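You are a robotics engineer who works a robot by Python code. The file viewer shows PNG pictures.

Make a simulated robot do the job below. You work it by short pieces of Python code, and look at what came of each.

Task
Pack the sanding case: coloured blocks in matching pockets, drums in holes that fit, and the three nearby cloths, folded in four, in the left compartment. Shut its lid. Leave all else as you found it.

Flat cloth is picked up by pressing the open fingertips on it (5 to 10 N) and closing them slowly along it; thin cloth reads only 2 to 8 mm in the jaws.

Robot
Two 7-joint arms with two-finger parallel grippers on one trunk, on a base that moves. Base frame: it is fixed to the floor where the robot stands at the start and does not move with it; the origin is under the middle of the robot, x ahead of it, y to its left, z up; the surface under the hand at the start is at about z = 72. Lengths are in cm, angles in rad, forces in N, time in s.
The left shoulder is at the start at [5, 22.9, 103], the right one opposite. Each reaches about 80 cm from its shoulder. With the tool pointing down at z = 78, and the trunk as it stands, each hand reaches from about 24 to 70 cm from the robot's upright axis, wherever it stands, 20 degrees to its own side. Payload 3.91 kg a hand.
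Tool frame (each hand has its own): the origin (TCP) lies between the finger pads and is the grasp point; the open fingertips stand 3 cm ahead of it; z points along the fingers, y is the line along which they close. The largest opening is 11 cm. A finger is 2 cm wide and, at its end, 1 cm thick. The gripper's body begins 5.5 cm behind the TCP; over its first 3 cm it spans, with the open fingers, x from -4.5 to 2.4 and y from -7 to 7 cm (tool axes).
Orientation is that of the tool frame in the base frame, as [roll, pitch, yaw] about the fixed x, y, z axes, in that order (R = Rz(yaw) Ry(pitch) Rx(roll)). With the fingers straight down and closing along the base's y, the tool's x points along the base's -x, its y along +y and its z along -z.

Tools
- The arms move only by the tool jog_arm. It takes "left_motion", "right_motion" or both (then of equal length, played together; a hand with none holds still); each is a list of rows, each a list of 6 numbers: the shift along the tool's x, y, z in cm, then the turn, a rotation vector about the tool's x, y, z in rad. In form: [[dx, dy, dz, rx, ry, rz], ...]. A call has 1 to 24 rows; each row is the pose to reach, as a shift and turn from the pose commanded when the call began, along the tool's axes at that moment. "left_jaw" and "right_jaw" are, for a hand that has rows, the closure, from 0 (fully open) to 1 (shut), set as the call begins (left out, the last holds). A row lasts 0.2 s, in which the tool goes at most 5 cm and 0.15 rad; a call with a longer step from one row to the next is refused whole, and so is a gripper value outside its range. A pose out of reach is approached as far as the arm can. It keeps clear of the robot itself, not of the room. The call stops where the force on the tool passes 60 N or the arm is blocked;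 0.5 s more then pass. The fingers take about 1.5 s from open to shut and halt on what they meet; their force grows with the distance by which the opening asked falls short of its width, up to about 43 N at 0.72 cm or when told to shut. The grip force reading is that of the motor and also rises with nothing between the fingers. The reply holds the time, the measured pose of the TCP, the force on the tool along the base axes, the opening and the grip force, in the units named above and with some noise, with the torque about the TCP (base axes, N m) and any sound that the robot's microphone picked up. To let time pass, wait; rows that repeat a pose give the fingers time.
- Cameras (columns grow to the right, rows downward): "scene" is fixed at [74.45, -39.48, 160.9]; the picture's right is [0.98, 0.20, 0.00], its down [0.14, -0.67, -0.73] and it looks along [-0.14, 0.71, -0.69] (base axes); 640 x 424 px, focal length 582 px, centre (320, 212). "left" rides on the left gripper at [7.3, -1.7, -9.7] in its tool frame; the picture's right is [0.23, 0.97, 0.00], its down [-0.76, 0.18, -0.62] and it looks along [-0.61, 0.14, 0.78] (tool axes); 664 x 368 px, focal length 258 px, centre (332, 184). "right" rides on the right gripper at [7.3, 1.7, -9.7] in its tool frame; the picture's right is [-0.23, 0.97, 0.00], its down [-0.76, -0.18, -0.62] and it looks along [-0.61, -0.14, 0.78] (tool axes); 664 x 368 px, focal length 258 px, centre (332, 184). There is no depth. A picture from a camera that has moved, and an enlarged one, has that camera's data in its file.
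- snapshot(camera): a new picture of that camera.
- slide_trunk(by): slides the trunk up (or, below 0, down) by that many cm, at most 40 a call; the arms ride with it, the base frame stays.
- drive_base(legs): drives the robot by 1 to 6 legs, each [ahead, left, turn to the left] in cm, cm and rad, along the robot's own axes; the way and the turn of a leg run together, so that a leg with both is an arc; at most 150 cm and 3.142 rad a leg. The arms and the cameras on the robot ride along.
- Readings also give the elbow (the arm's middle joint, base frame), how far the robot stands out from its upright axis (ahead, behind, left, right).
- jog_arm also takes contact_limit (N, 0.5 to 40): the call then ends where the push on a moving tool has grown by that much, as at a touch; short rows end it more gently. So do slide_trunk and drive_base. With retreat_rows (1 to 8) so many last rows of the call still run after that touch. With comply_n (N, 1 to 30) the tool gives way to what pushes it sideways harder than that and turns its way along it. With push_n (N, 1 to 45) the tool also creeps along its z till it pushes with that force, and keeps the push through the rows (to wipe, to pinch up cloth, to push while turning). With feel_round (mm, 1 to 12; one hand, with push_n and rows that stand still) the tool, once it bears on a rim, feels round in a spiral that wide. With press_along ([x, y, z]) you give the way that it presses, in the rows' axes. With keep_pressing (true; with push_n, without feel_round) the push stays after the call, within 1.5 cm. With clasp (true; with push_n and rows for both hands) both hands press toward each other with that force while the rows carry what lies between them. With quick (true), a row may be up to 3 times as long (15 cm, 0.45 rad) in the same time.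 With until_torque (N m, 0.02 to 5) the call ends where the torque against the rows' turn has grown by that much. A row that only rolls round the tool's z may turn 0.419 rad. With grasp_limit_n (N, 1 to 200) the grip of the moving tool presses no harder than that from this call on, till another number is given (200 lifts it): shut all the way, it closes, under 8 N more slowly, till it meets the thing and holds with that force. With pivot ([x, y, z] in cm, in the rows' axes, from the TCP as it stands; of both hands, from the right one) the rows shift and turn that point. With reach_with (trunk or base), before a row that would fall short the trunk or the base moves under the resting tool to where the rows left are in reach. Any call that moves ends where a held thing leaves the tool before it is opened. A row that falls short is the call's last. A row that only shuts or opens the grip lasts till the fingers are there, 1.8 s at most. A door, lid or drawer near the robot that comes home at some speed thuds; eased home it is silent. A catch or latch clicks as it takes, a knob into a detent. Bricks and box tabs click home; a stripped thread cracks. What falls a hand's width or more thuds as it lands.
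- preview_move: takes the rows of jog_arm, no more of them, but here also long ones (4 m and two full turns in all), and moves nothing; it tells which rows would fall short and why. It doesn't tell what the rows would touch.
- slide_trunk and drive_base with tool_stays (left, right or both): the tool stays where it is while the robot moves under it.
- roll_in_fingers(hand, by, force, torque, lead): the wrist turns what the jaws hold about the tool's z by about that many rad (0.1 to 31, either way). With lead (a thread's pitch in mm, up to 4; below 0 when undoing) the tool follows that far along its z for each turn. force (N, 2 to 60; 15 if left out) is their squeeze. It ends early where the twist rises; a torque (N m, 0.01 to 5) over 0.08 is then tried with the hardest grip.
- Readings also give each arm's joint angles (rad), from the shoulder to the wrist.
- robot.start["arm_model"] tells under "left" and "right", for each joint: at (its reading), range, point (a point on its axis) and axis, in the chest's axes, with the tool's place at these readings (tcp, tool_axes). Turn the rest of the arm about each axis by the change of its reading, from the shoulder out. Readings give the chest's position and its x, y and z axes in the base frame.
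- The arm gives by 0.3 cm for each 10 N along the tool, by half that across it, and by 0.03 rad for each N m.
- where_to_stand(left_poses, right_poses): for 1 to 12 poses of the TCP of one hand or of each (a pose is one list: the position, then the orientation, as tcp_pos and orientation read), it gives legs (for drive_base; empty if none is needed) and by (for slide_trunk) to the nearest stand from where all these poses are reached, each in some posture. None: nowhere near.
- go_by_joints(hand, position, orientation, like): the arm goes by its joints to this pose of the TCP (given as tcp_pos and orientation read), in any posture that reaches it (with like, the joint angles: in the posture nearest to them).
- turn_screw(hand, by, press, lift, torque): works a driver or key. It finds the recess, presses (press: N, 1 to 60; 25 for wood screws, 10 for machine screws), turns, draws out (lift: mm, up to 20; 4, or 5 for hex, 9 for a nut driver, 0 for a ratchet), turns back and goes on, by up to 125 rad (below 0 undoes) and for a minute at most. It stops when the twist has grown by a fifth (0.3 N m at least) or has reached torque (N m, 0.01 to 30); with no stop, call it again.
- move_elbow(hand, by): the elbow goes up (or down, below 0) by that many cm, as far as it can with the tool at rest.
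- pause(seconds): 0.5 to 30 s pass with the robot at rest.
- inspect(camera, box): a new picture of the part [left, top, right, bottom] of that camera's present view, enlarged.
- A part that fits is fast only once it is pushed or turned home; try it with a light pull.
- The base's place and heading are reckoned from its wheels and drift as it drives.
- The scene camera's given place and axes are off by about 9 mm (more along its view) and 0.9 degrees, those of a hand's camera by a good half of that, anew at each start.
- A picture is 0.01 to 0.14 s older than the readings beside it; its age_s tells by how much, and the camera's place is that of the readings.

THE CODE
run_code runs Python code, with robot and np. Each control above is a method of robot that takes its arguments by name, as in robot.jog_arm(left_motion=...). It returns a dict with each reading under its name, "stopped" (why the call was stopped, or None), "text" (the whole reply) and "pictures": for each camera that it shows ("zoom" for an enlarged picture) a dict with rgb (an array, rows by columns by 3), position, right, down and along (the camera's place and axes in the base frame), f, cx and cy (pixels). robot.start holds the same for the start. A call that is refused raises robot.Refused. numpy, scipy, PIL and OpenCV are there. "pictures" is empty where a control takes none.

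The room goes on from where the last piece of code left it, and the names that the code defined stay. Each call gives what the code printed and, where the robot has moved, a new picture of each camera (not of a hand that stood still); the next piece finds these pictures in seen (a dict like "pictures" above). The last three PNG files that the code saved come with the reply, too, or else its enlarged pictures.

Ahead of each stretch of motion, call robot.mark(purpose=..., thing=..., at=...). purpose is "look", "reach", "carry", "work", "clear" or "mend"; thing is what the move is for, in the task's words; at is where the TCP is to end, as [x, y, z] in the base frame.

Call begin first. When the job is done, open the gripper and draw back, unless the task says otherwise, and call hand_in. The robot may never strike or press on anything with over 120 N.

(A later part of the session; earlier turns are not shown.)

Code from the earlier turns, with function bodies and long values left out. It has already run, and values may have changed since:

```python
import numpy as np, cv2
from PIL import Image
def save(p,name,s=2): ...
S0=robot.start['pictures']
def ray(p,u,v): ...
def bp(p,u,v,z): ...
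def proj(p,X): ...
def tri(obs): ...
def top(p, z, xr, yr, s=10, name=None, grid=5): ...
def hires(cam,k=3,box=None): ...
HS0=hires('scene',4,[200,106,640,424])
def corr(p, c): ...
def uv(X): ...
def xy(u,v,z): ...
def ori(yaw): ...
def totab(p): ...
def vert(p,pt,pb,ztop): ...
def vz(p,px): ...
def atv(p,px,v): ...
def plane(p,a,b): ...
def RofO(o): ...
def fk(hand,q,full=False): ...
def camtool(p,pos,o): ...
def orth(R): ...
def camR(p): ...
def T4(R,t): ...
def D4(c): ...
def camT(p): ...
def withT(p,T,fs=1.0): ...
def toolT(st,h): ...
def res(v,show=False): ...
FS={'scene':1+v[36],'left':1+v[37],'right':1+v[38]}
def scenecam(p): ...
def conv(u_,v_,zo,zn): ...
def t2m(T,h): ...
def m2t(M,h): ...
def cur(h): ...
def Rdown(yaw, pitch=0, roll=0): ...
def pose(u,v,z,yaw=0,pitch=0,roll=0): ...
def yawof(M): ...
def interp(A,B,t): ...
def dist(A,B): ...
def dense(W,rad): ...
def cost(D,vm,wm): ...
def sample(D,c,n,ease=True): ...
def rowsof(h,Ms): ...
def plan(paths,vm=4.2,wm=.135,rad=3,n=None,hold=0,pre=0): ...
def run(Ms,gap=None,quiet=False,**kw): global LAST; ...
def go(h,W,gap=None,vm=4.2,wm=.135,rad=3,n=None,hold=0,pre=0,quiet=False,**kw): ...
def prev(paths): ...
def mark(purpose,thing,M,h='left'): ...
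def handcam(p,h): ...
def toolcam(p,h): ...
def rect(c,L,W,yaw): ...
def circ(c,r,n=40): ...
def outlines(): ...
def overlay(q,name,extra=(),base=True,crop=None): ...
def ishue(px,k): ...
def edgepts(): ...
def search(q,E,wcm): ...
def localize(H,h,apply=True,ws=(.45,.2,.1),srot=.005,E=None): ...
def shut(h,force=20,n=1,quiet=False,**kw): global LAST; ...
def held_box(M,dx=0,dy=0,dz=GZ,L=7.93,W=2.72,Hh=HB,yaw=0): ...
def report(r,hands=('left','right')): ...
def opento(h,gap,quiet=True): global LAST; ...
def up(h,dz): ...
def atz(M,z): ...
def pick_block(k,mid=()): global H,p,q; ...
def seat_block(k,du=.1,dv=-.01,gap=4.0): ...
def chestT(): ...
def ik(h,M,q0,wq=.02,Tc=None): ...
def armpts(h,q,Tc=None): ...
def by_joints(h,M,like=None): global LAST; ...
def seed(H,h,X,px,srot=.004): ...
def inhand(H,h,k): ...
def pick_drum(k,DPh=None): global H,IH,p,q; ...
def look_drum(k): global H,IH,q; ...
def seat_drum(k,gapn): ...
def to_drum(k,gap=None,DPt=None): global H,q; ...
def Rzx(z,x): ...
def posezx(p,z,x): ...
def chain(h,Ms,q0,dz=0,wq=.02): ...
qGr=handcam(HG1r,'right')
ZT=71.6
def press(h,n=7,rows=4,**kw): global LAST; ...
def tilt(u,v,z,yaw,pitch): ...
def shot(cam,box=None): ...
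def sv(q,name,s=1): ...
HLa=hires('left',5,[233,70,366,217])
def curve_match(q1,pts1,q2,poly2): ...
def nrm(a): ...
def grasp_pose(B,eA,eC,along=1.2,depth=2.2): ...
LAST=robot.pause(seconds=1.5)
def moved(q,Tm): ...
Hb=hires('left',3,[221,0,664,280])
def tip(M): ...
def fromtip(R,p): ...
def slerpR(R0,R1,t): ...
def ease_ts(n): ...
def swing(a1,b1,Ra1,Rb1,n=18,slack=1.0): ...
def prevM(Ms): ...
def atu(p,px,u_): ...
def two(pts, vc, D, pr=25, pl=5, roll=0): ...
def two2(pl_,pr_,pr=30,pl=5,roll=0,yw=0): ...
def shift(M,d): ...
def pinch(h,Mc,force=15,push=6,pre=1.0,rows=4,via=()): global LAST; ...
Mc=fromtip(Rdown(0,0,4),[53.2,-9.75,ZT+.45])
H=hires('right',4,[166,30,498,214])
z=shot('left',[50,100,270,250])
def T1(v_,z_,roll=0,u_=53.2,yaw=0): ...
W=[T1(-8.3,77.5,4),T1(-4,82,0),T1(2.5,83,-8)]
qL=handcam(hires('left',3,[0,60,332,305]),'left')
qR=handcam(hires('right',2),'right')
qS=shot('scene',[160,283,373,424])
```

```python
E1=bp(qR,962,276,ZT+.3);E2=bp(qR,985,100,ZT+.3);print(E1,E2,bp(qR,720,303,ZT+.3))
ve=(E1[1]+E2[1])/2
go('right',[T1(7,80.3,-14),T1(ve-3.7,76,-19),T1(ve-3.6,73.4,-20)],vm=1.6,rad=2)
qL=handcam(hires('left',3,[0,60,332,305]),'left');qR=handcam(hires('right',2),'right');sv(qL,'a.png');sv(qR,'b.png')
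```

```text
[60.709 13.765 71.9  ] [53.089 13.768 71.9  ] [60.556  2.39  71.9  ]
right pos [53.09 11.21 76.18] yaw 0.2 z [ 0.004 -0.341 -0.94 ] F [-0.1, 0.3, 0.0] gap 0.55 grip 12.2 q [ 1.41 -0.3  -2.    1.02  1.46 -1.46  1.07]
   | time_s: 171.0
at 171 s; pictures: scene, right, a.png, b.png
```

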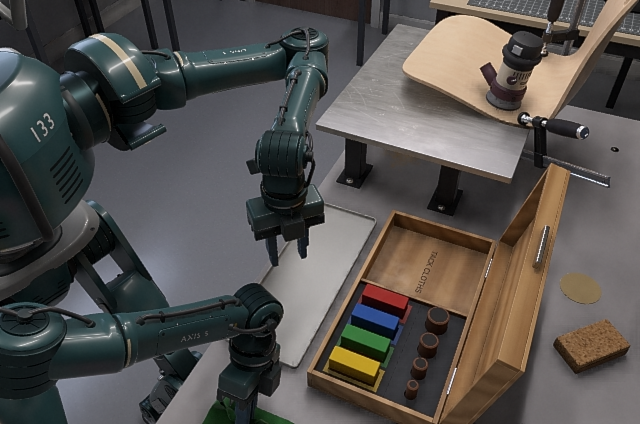

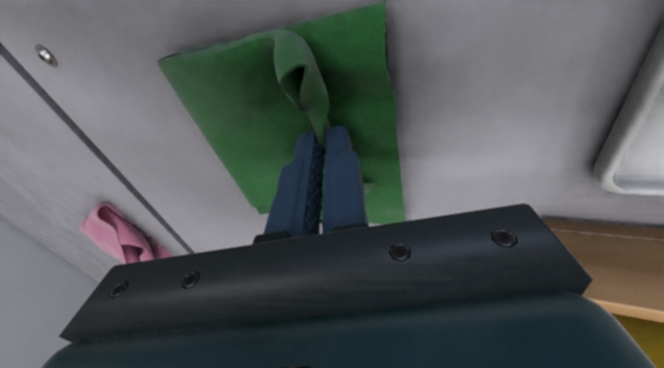

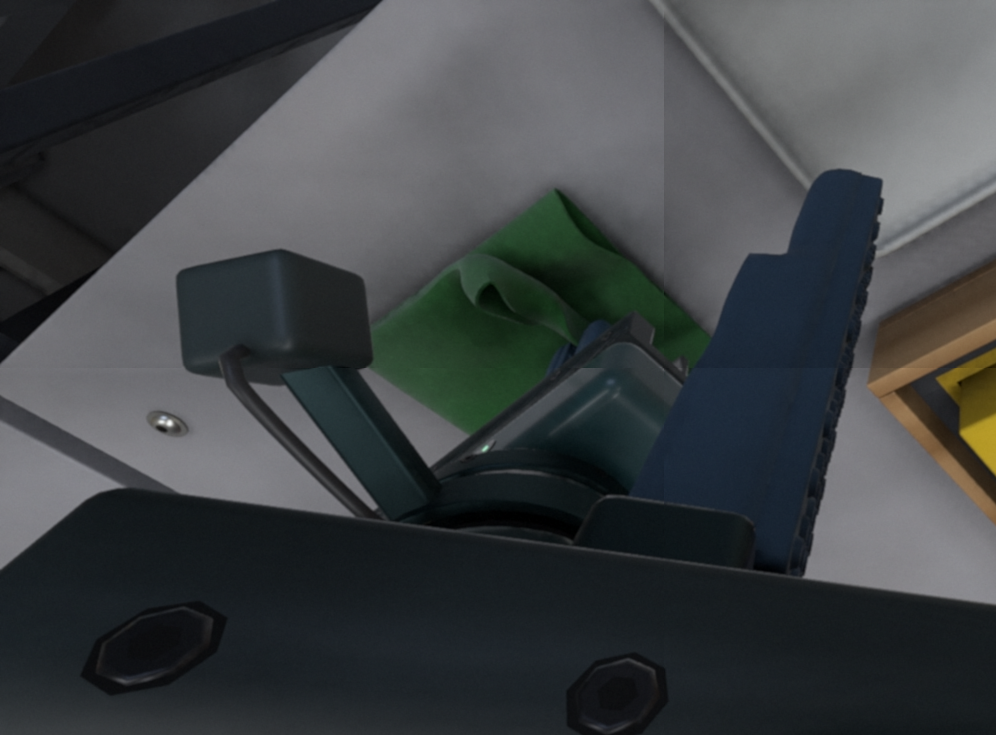

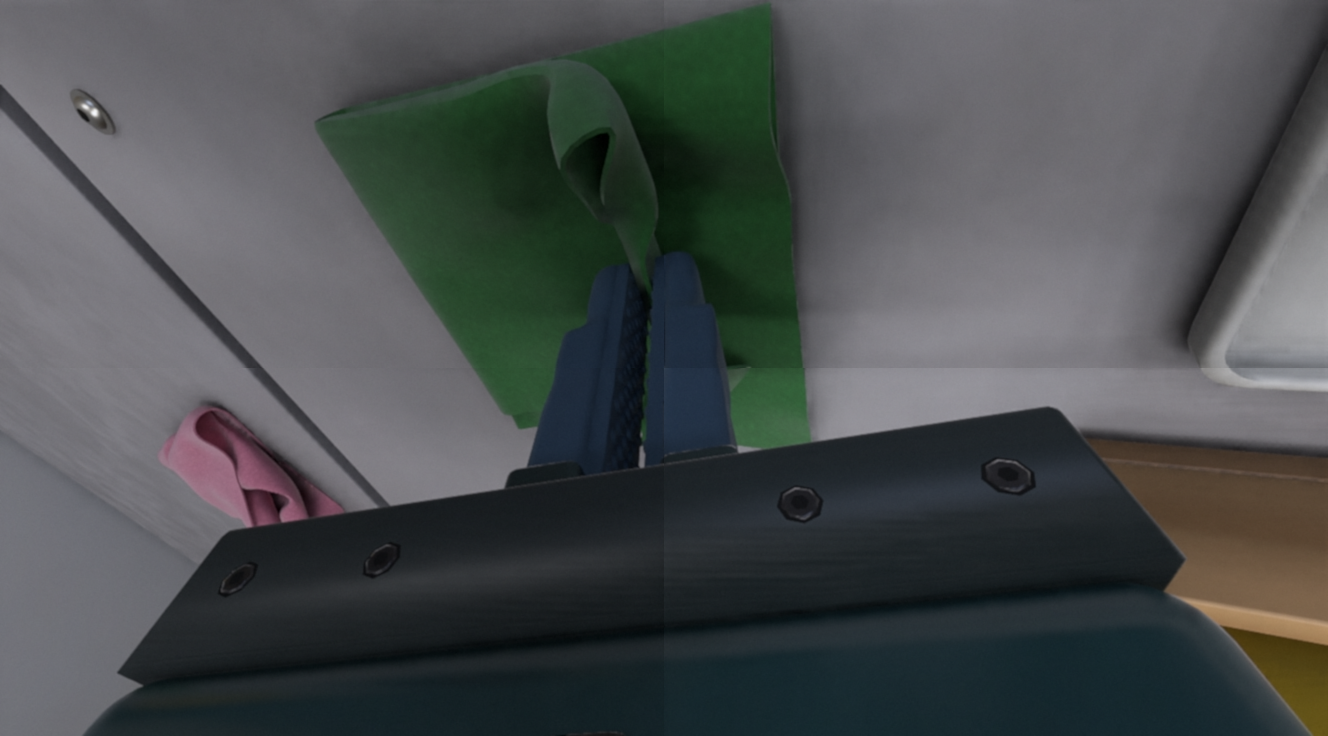

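```python
cr=cur('right');mark('clear','green cloth',shift(cr,[0,0,10]),'right')
run({'right':[shift(cr,[0,.1,.2]),shift(cr,[0,.5,.9]),shift(cr,[0,1,2.2]),shift(cr,[0,1,4.5]),interp(shift(cr,[0,0,7.5]),pose(52,7,86),.35),interp(shift(cr,[0,-2,9.5]),pose(52,7,86),.7),pose(52,6,87)]},gap={'right':5})
qL=handcam(hires('left',3,[0,60,332,305]),'left');qR=handcam(hires('right',3,[111,0,554,245]),'right');sv(qL,'a.png');sv(qR,'b.png')
```

```text
right pos [52.08  6.02 87.05] yaw 0.2 z [-0.005 -0.001 -1.   ] F [0.3, 0.2, 0.0] gap 4.97 grip 0.0 q [ 1.58  0.13 -1.75  1.48  1.6  -1.39  1.03]
   | time_s: 172.9
at 173 s; pictures: scene, right, a.png, b.png
```

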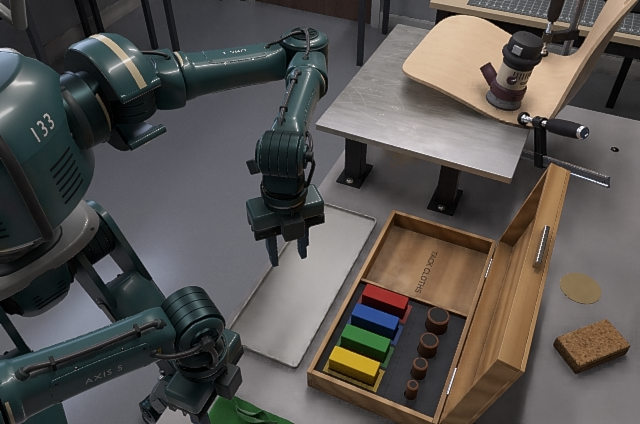

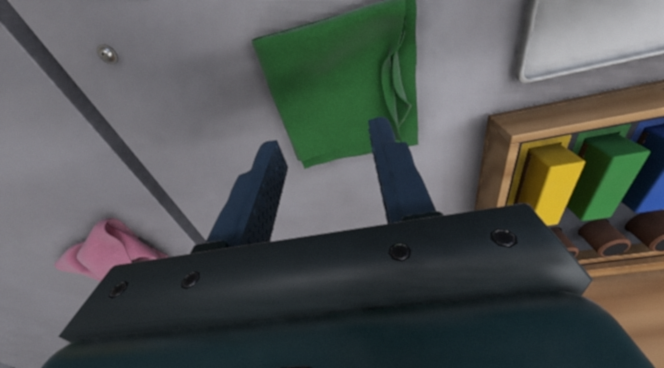

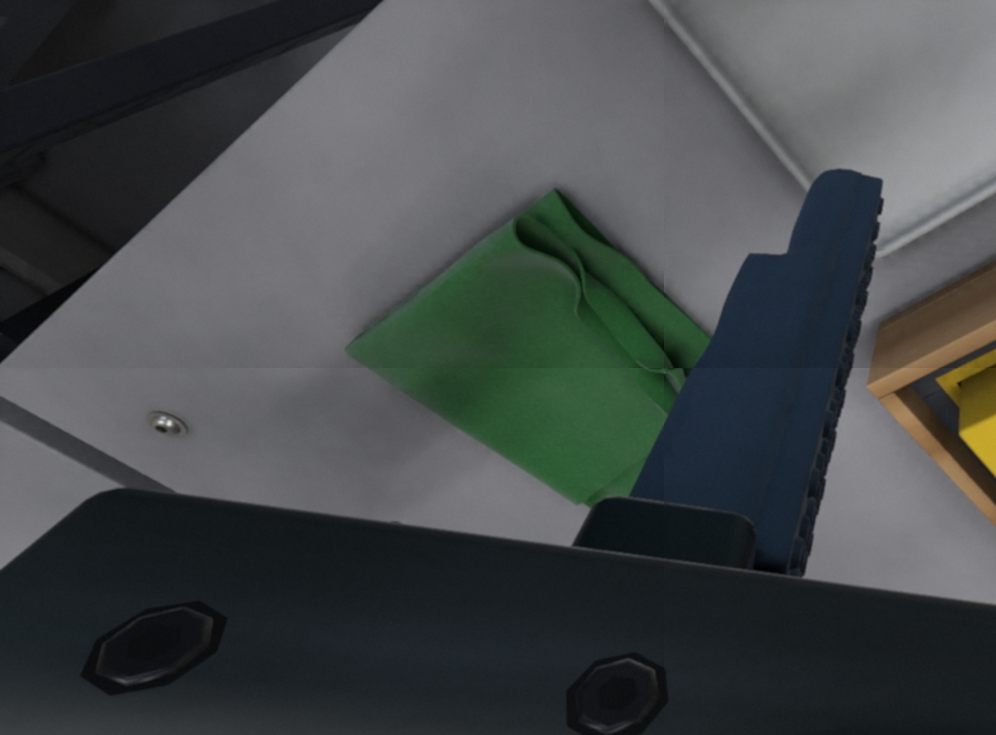

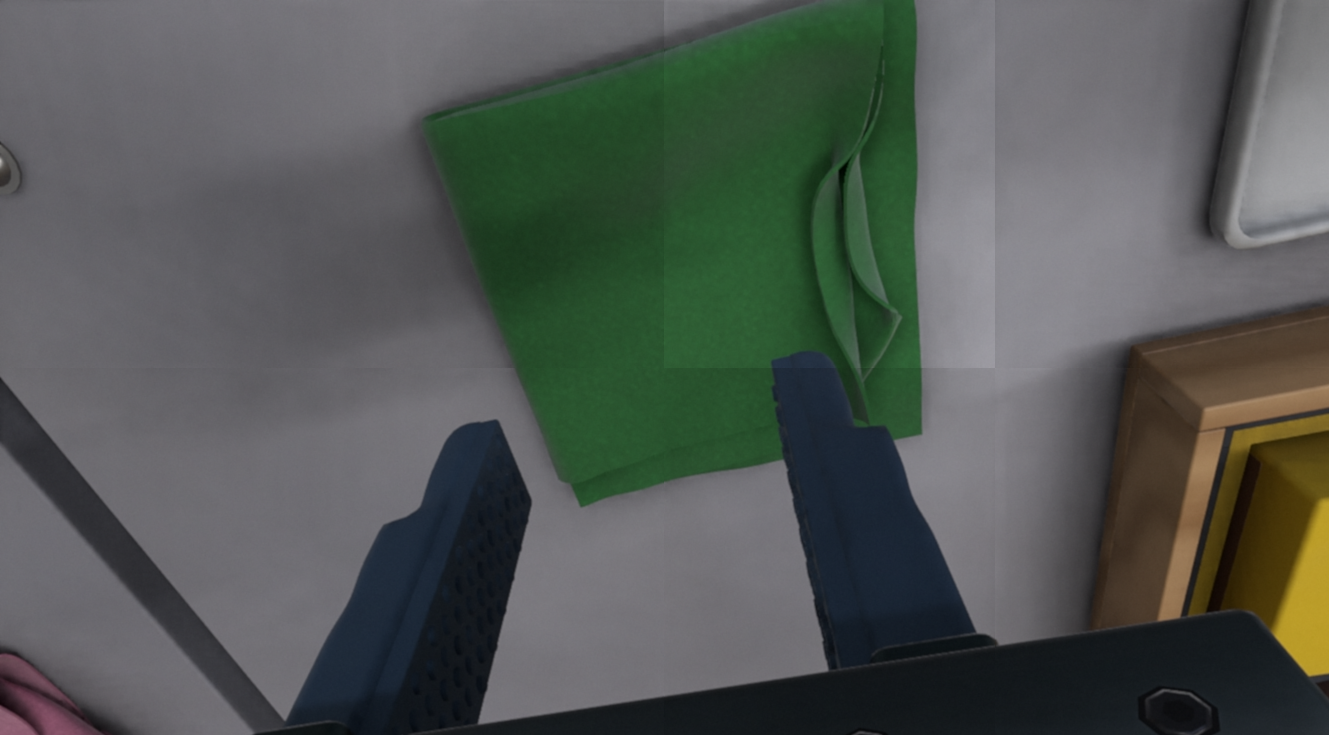

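```python
t1=top(qL,ZT+1,(42,64),(-4,18),25,None,2);t2=top(qR,ZT+1,(42,64),(-4,18),25,None,2);Image.fromarray(np.hstack([t1,t2])).save('c.png')
qs=scenecam(S0['scene'])
for px in ((403,66),(470,103),(505,123),(522,118),(585,133),(505,105),(520,35)):
    print(px,[np.round(bp(qs,*px,z_),0) for z_ in (89,93,100)])
qs=scenecam(HS0)
for n,px in dict(inFL=(784,424),inBL=(1172,546),divF=(650,688),divB=(1076,836)).items(): print(n,bp(qs,*px,76.15))
prev({'left':[pose(53.5,2,84),pose(53.5,2,75),pose(53.5,2,92),pose(68,58,92),pose(68,47,76)]})
```

```text
(403, 66) [array([48., 98., 89.]), array([50., 91., 93.]), array([ 53.,  79., 100.])]
(470, 103) [array([67., 89., 89.]), array([67., 83., 93.]), array([ 69.,  72., 100.])]
(505, 123) [array([75., 84., 89.]), array([75., 78., 93.]), array([ 76.,  68., 100.])]
(522, 118) [array([78., 88., 89.]), array([78., 82., 93.]), array([ 79.,  71., 100.])]
(585, 133) [array([91., 88., 89.]), array([90., 82., 93.]), array([ 90.,  71., 100.])]
(505, 105) [array([74., 91., 89.]), array([74., 85., 93.]), array([ 75.,  74., 100.])]
(520, 35) [array([ 71., 125.,  89.]), array([ 71., 117.,  93.]), array([ 72., 103., 100.])]
inFL [59.614 62.289 76.15 ]
inBL [80.133 61.929 76.15 ]
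divF [59.706 42.726 76.15 ]
divB [80.076 42.619 76.15 ]
left hand would fall short: row 1, 2, 3, 4 (row 1: the arm would meet the other arm; short by 11.4 cm and 0.297 rad; another posture of the arm reaches the last pose; with reach_with the robot looks for a place from which the rows are in reach)
at 173 s; pictures: scene, c.png
```

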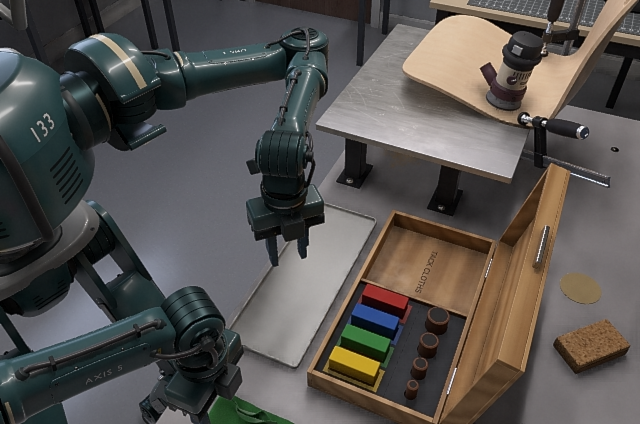

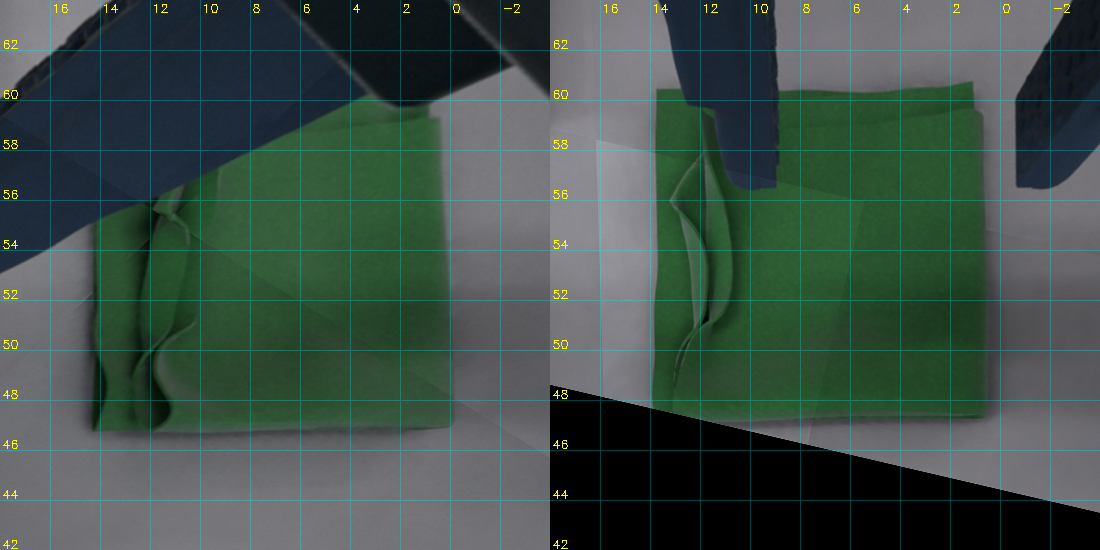

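```python
def basecam(q,cam='left'):
    b=dict(q);b['f']=258.4*FS[cam];b['cx']=332;b['cy']=184;return b
qa_=basecam(handcam(HLa,'left'));qb_=handcam(Hb,'left')
print('corner',tri([(qGr,750,1170),(qb_,455,150)]),tri([(qGr,750,1170),(qa_,171,158)]))
for a in ((58,175),(8,181)): print('jar top',tri([(qa_,*a),(qb_,328,28)]))
for a in ((62,153),(12,146)):
    o,d=ray(qa_,*a);print([np.round(o+d*(u_-o[0])/d[0],0) for u_ in (10,0,-10,-20)])
for M in (pose(35,-39,90,-30),pose(35,-39,75,-30),pose(28,-27,75,0),pose(35,-39,110,-30)):
    chain('right',[M],LAST['right_joint angles'])
```

```text
corner (array([ 17.065, -39.476,  89.885]), [0.16092483552041043, 0.1609248355203948]) (array([ 17.948, -39.838,  90.174]), [0.10418515688240695, 0.1041851568824296])
jar top (array([-42.767, -84.9  , 100.158]), [0.3665128108325781, 0.36651281083259235])
jar top (array([-136.869, -179.082,  111.685]), [5.235160051731133, 5.2351600517311025])
[array([ 10., -16.,  96.]), array([ -0., -29.,  95.]), array([-10., -42.,  94.]), array([-20., -55.,  93.])]
[array([10., -8., 97.]), array([ -0., -19.,  96.]), array([-10., -29.,  95.]), array([-20., -40.,  95.])]
   [ 35. -39.  90.] q [ 1.65  1.37 -1.74  1.72  1.57 -1.48  0.55] err 0.00 elbow [  4. -38. 112.]
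   [ 35. -39.  75.] q [ 1.4   1.24 -1.93  1.56  1.52 -1.06  0.55] err 0.00 elbow [  8. -38. 109.]
   [ 28. -27.  75.] q [ 1.4   1.38 -2.02  2.09  1.2  -1.06  0.5 ] err 0.00 elbow [  4. -38. 109.]
   [ 35. -39. 110.] q [ 2.04  1.25 -1.6   1.55  1.72 -1.99  0.54] err 0.00 elbow [  7. -38. 116.]
at 173 s; pictures: none, as the robot has not moved
```

```python
Mr=pose(31,-35,90,90);Ml=pose(53.5,2.3,82,0)
W={'right':[pose(45,-18,90,35),Mr],'left':[pose(52,16,89,-15),Ml]};Ms=plan(W,vm=3.8,rad=6);prevM(Ms)
mark('reach','green cloth',atz(Ml,75.2))
r=run(Ms,gap={'left':3.6,'right':6})
qL=handcam(hires('left',3,[111,0,554,245]),'left');sv(qL,'a.png');top(qL,ZT+1,(42,64),(-4,18),25,'b.png',2)
HY=hires('right',4,[166,0,498,276]);qY=handcam(HY,'right');sv(qY,'c.png')
```

```text
every row is in reach
right pos [ 30.76 -34.93  89.99] yaw 89.6 z [ 0.     0.006 -1.   ] F [-0.4, 0.7, -0.4] gap 5.98 grip 0.0 q [ 1.69  1.5  -1.77  1.96  1.55 -1.49 -1.42]
left pos [53.5   2.21 82.08] yaw 0.3 z [-0.002  0.001 -1.   ] F [-0.1, 0.0, -0.2] gap 3.59 grip 0.0 q [ 1.3   0.2  -1.51  1.38  1.31 -1.53  1.48]
   | time_s: 176.4
at 176 s; pictures: scene, right, left, a.png, b.png, c.png
```

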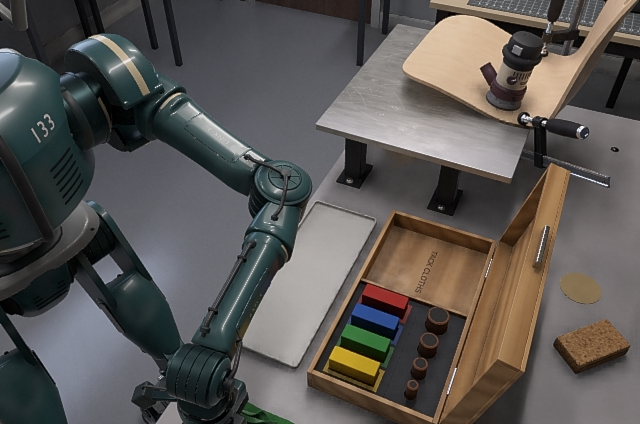

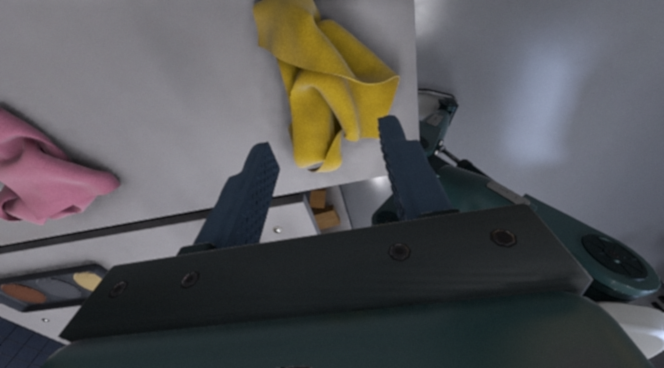

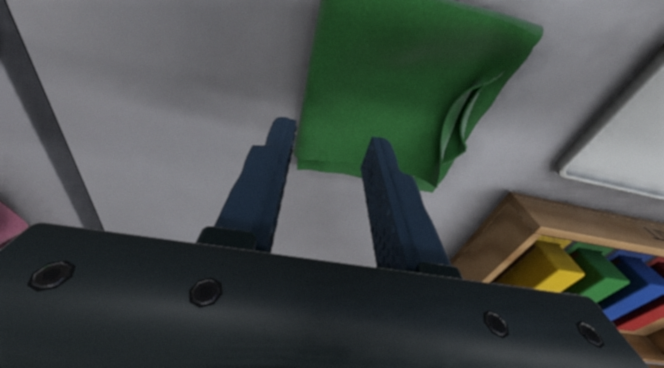

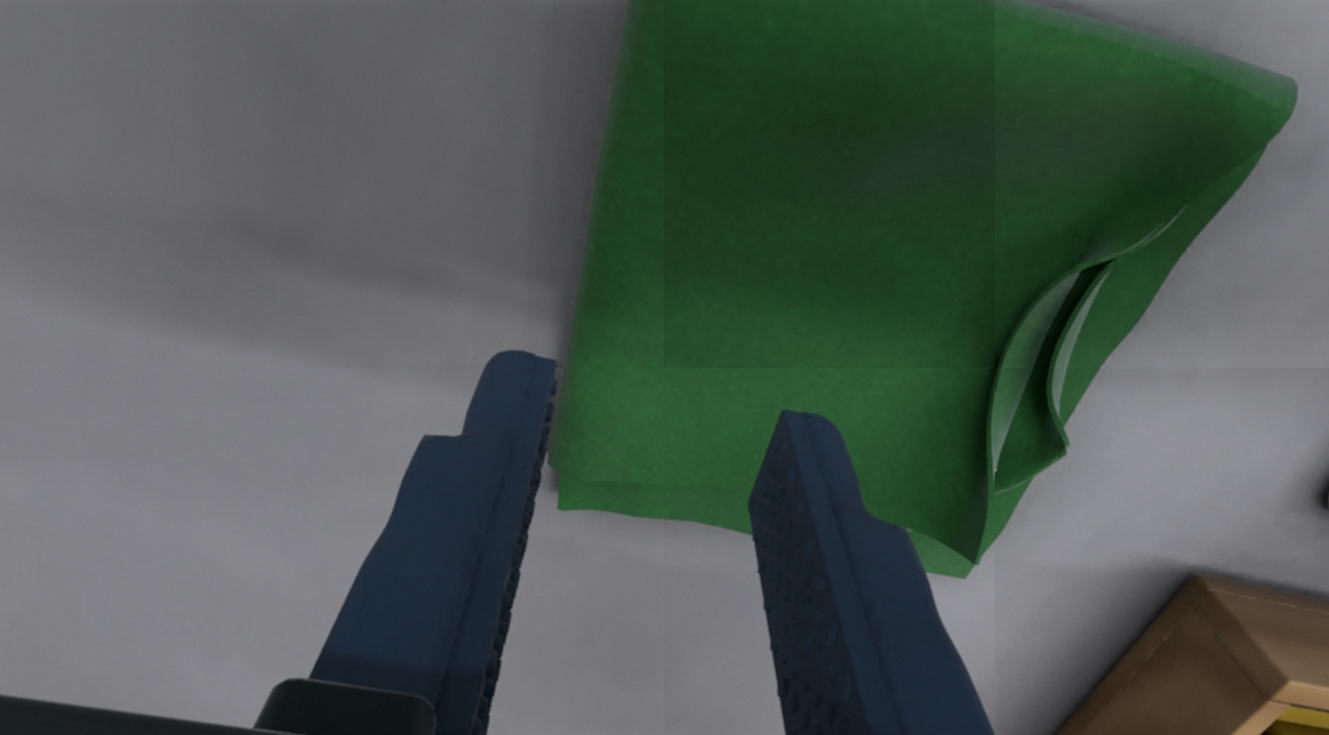

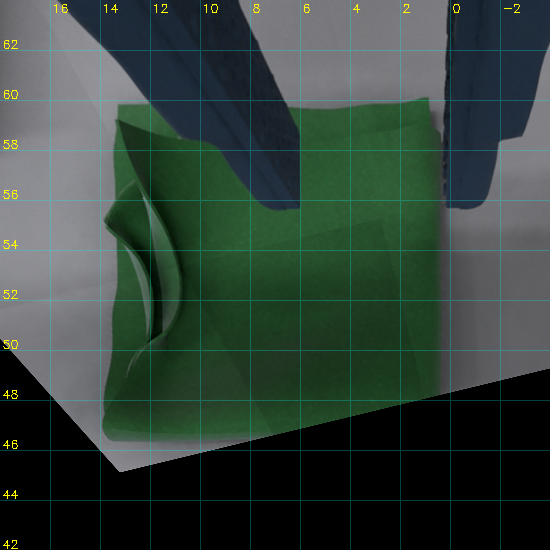

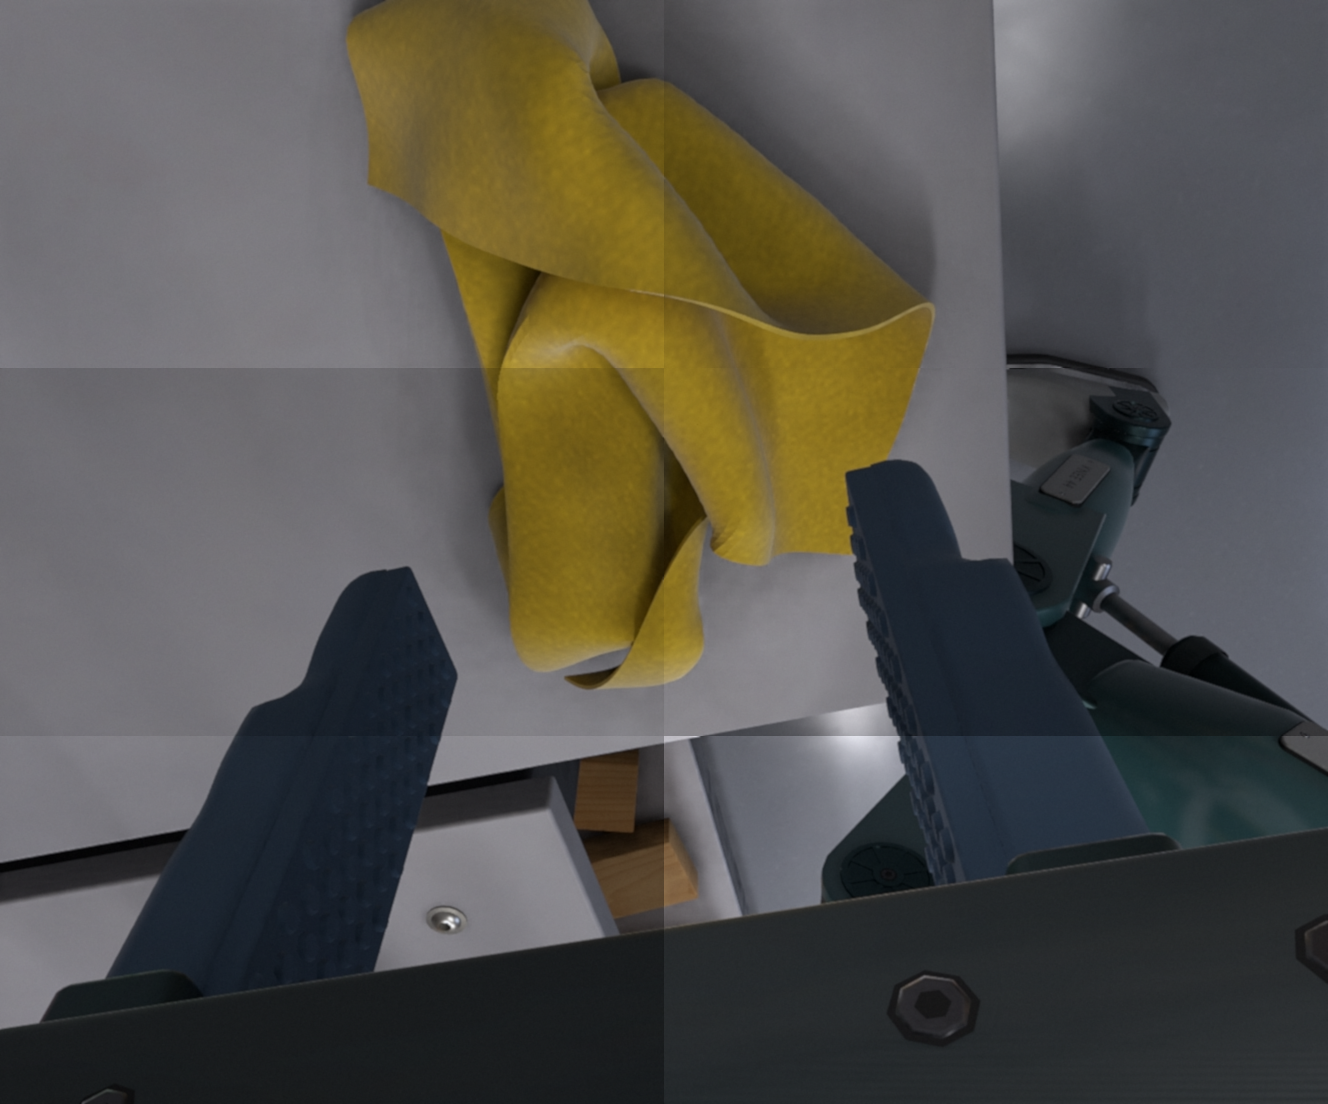

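```python
Mc=fromtip(Rdown(0,0,6),[53.0,1.95,ZT+.6]);mark('work','green cloth',Mc)
pinch('left',Mc,force=9,push=5,pre=.6)
H=hires('left',3,[111,0,554,245]);sv(H,'a.png')
```

```text
left pos [52.99  1.74 75.11] yaw -0.0 z [ 0.001  0.098 -0.995] F [-0.2, 0.8, 4.2] gap 3.56 grip 0.1 q [ 1.21  0.09 -1.61  1.19  1.25 -1.48  1.44]
   | time_s: 178.4
left pos [52.98  1.73 75.09] yaw -0.4 z [ 0.005  0.107 -0.994] F [-0.1, 0.9, 6.0] gap 1.01 grip 8.0 q [ 1.21  0.08 -1.61  1.18  1.25 -1.49  1.44]
   | time_s: 181.6
at 182 s; pictures: scene, left, a.png
```

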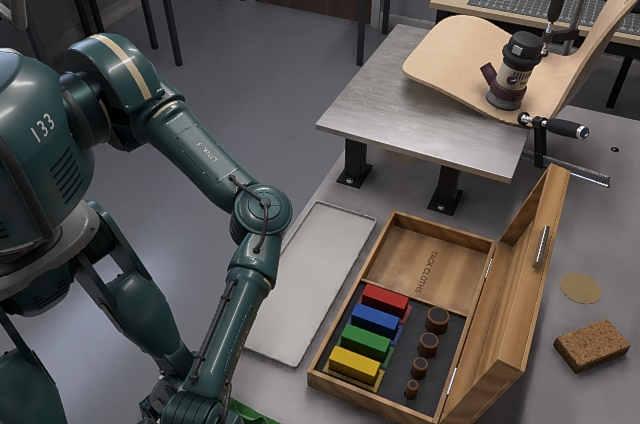

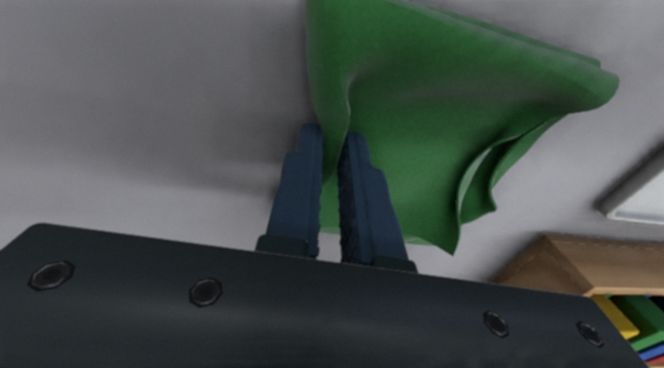

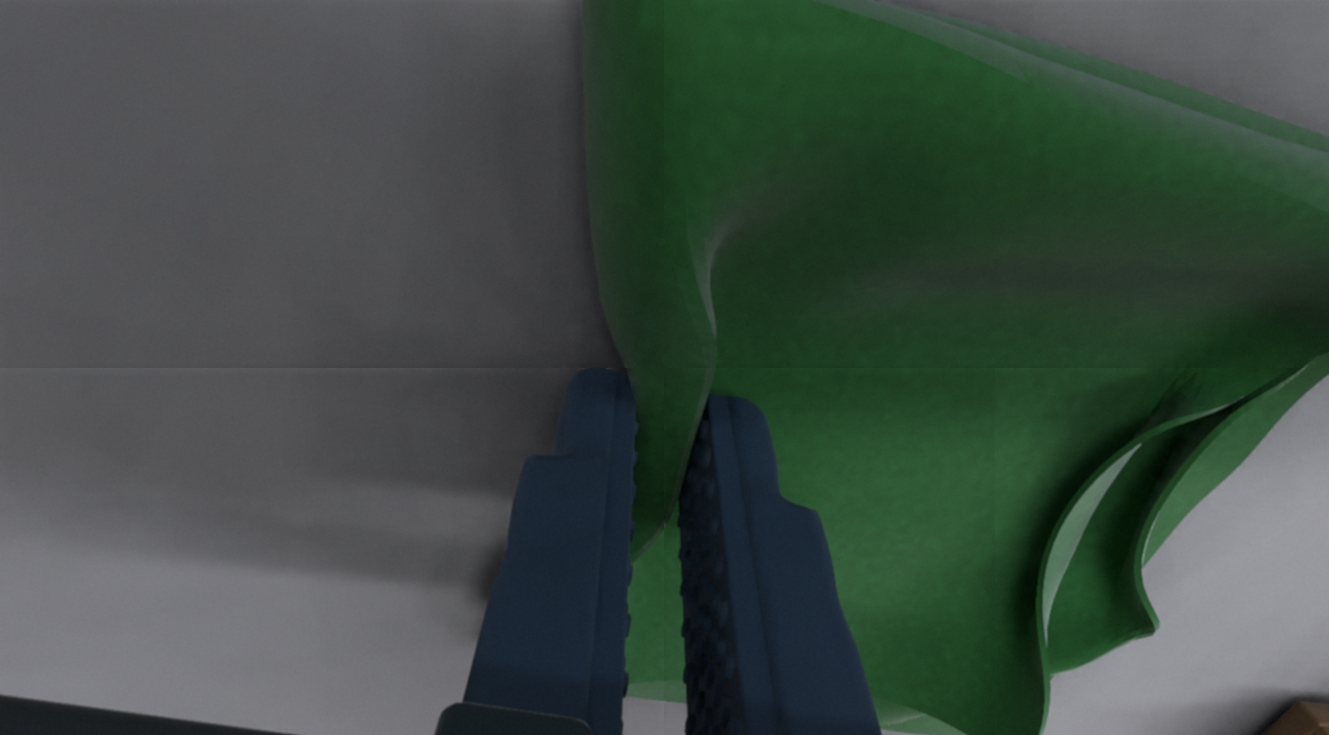

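```python
def TL(u_,v_,z_,roll=0,yaw=0): return fromtip(Rdown(yaw,0,roll),[u_,v_,z_])
mark('carry','green cloth',TL(68,47,73.5,15))
W=[TL(53,3.5,78,6),TL(53,9,88,3),TL(53,22,92,0),TL(57,40,92,0)];prevM({'left':W+[TL(68,56,90),TL(68,57.5,84),TL(68,47,73.6,20)]})
go('left',W,vm=3,rad=5)
qS=shot('scene',[230,170,443,311]);sv(qS,'a.png',1.6)
```

```text
every row is in reach
left pos [56.96 40.22 94.56] yaw -0.0 z [-0.009 -0.002 -1.   ] F [-0.4, -0.4, -0.7] gap 0.96 grip 6.2 q [ 1.34  1.34 -1.24  1.94  1.57 -1.7   0.9 ]
   | time_s: 185.6
at 186 s; pictures: scene, left, a.png
```

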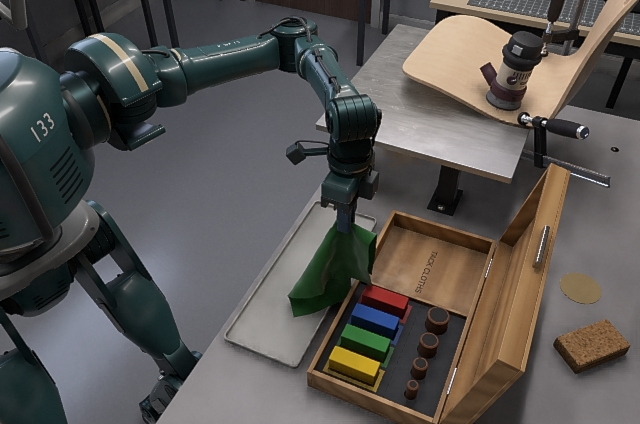

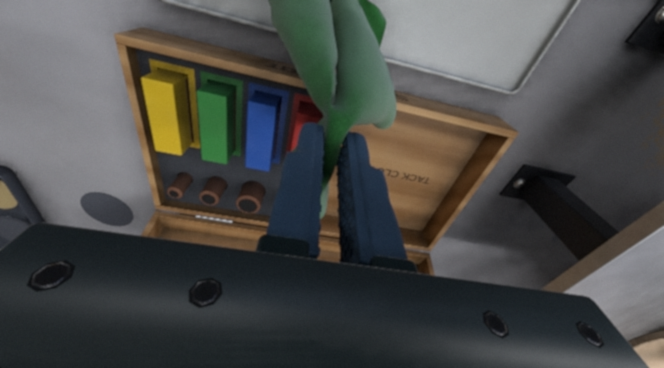

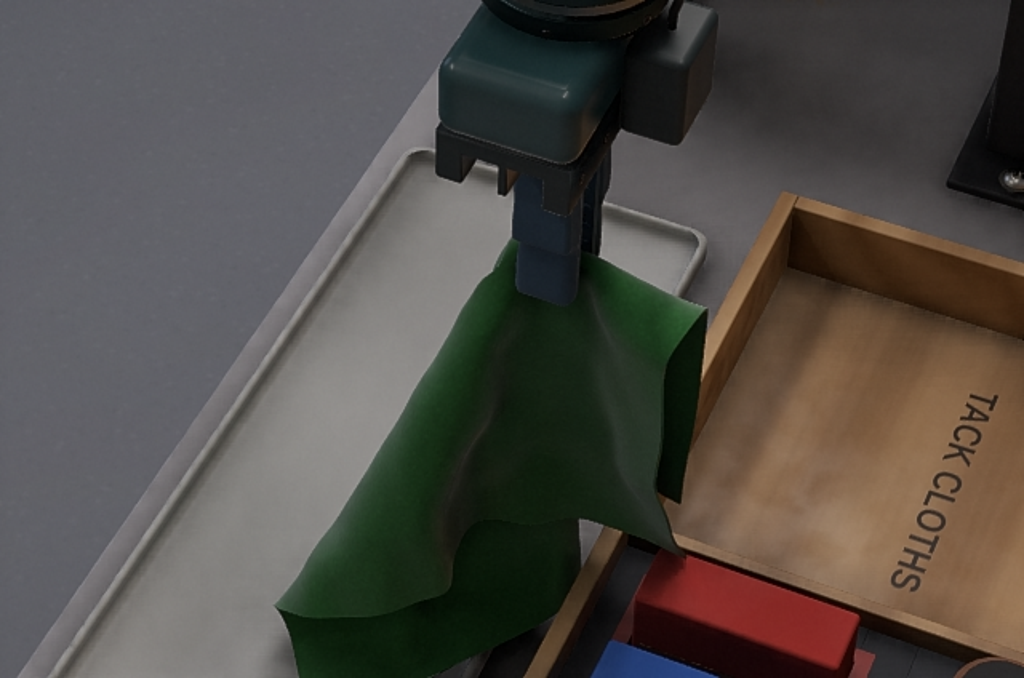

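```python
qS=scenecam(hires('scene',6,[270,205,400,335]));sv(qS,'a.png',1.3)
qL=handcam(hires('left',4,[250,0,416,230]),'left');sv(qL,'b.png')
```

```text
at 187 s; pictures: a.png, b.png
```

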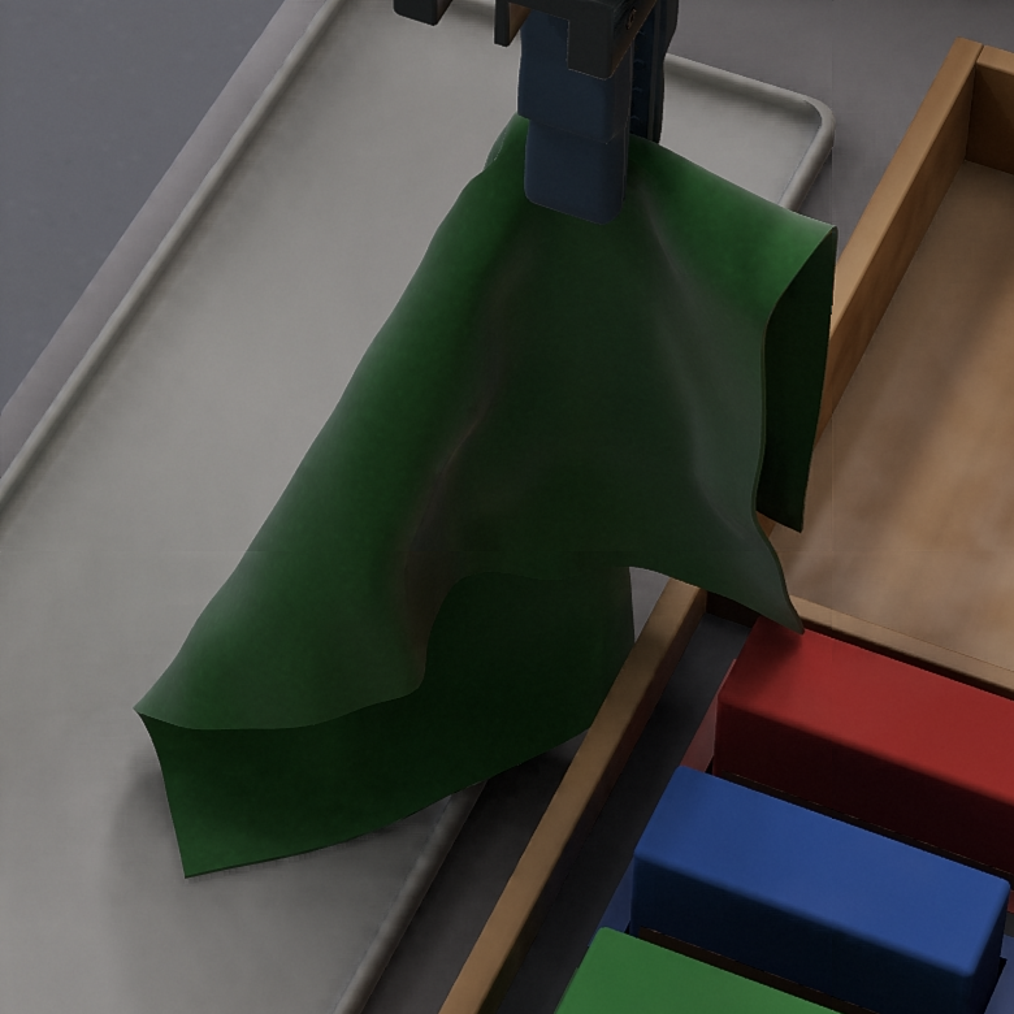

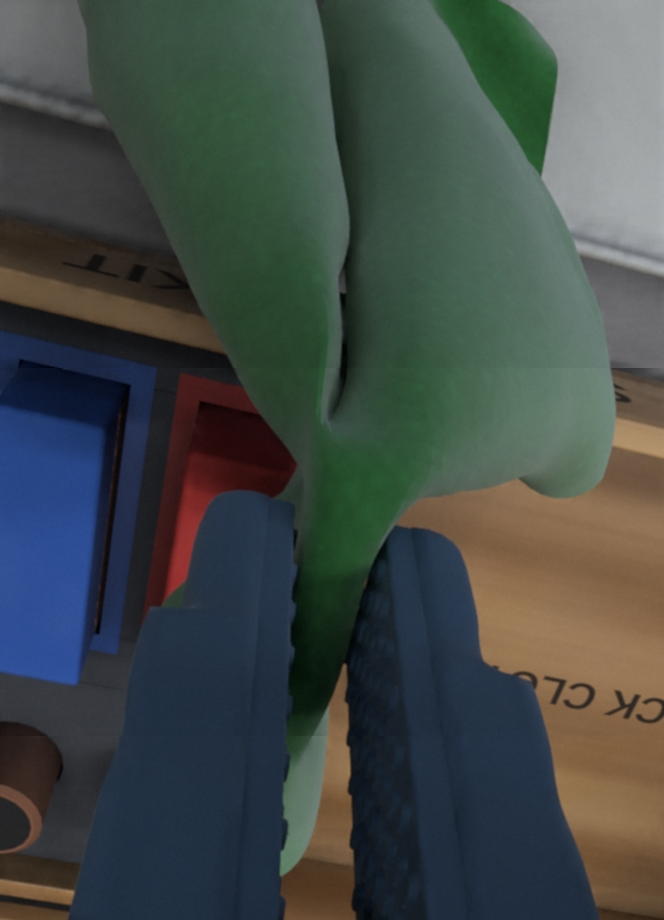

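```python
qS_old=qS;ML_old=cur('left')
WL=[TL(56,36,100),TL(55,24,102,0,-45),TL(55,14,102,0,-90)]
MRv=fromtip(Rdown(90,65),[55,-10,90]);WR=[pose(42,-28,95,90,25),MRv]
Ms=plan({'left':WL,'right':WR},vm=3,wm=.1,rad=5);print(len(Ms['left']));prevM(Ms);chain('right',WR,LAST['right_joint angles'])
mark('mend','green cloth',MRv,'right')
r=run(Ms,gap={'right':3.4});print(LAST['right_elbow'])
LAST=robot.pause(seconds=1.5)
qR=handcam(hires('right',3,[166,0,498,260]),'right');sv(qR,'a.png');qS=scenecam(hires('scene',4,[170,300,330,424]));sv(qS,'b.png',1.5)
```

```text
20
every row is in reach
   [ 42. -28.  95.] q [ 1.64  1.14 -1.64  1.57  2.04 -1.52 -1.47] err 0.00 elbow [ 11. -38. 112.]
   [ 55. -13.  91.] q [ 1.27  0.63 -1.41  1.03  2.52 -1.43 -1.66] err 0.00 elbow [ 25. -31. 104.]
left pos [ 55.05  13.96 105.03] yaw -89.6 z [ 0.003  0.001 -1.   ] F [-1.4, -0.5, -1.1] gap 0.99 grip 6.6 q [ 1.77  0.55 -1.44  1.66  1.77 -1.8  -0.12]
right pos [ 54.96 -12.65  91.06] yaw 90.5 z [-0.01   0.904 -0.427] F [-1.0, 0.4, -0.3] gap 3.41 grip 0.0 q [ 1.24  0.62 -1.35  1.02  2.47 -1.46 -1.64]
   | time_s: 191.2
[18.21, -35.02, 103.1]
at 193 s; pictures: scene, right, left, a.png, b.png
```

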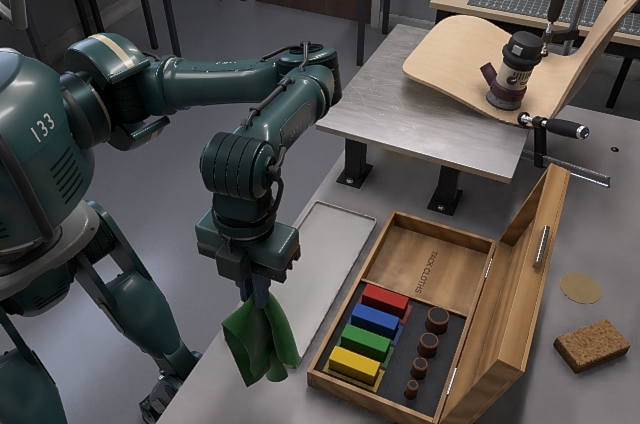

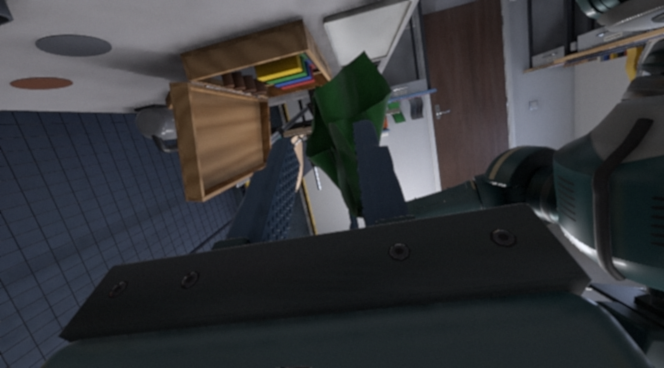

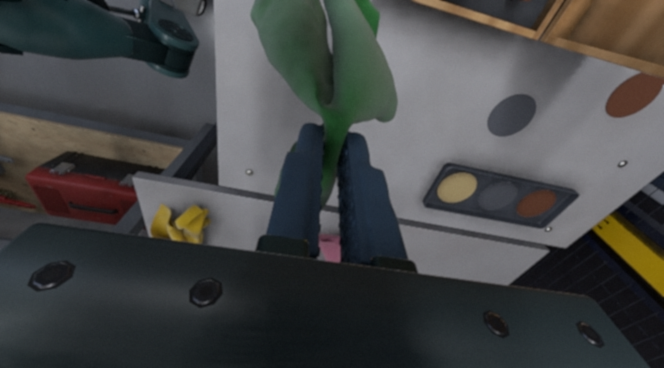

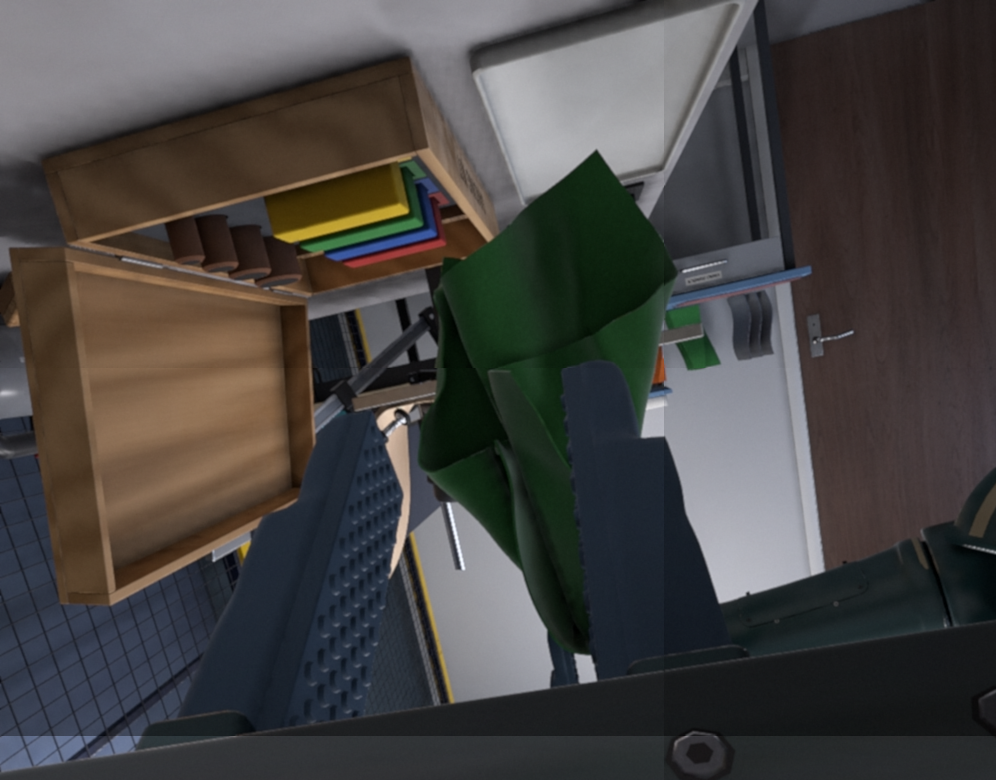

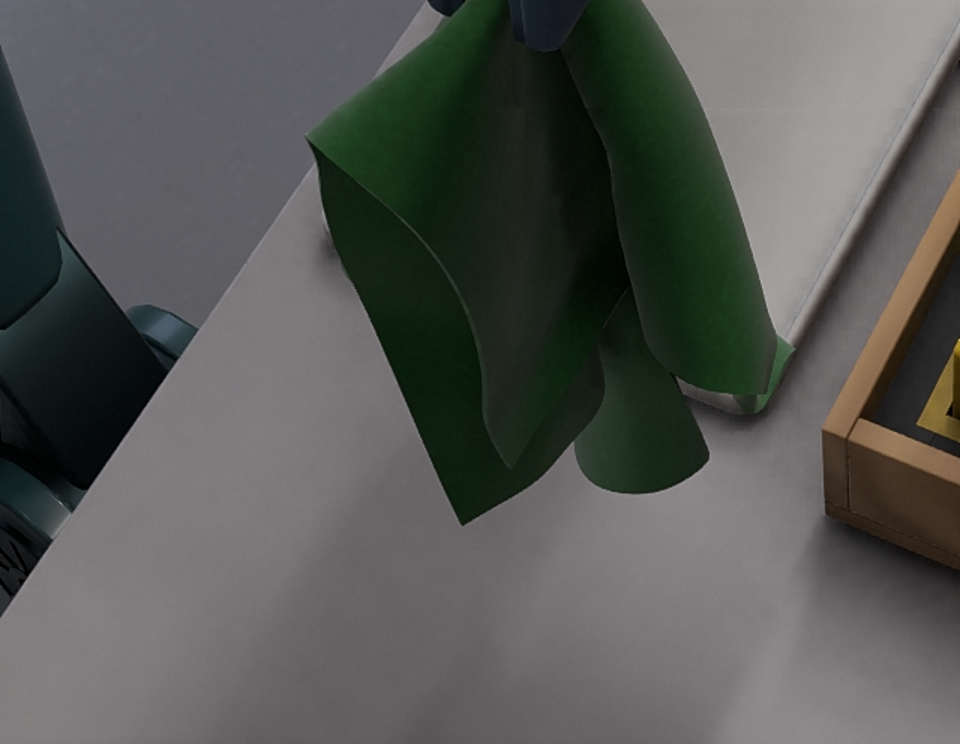

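```python
qR=shot('right',[300,100,411,162+0]);qR=handcam(hires('right',6,[290,100,400,222]),'right');sv(qR,'a.png',1.3)
f=lambda x,y:((x/3+166-290)*6,(y/3-100)*6)
for a,b in (((462,525),(489,371)),((511,468),(497,442)),((306,137),(585,650))):
    print(tri([(qS,a[0]/1.5,a[1]/1.5),(qR,*f(*b))]))
```

```text
(array([56.016,  8.318, 88.53 ]), [0.5178308944303641, 0.5178308944303691])
(array([56.824,  8.859, 91.327]), [0.0452111142817599, 0.04521111428174295])
(array([ 54.038,   8.737, 101.712]), [1.0006377961811663, 1.0006377961811863])
at 193 s; pictures: a.png
```

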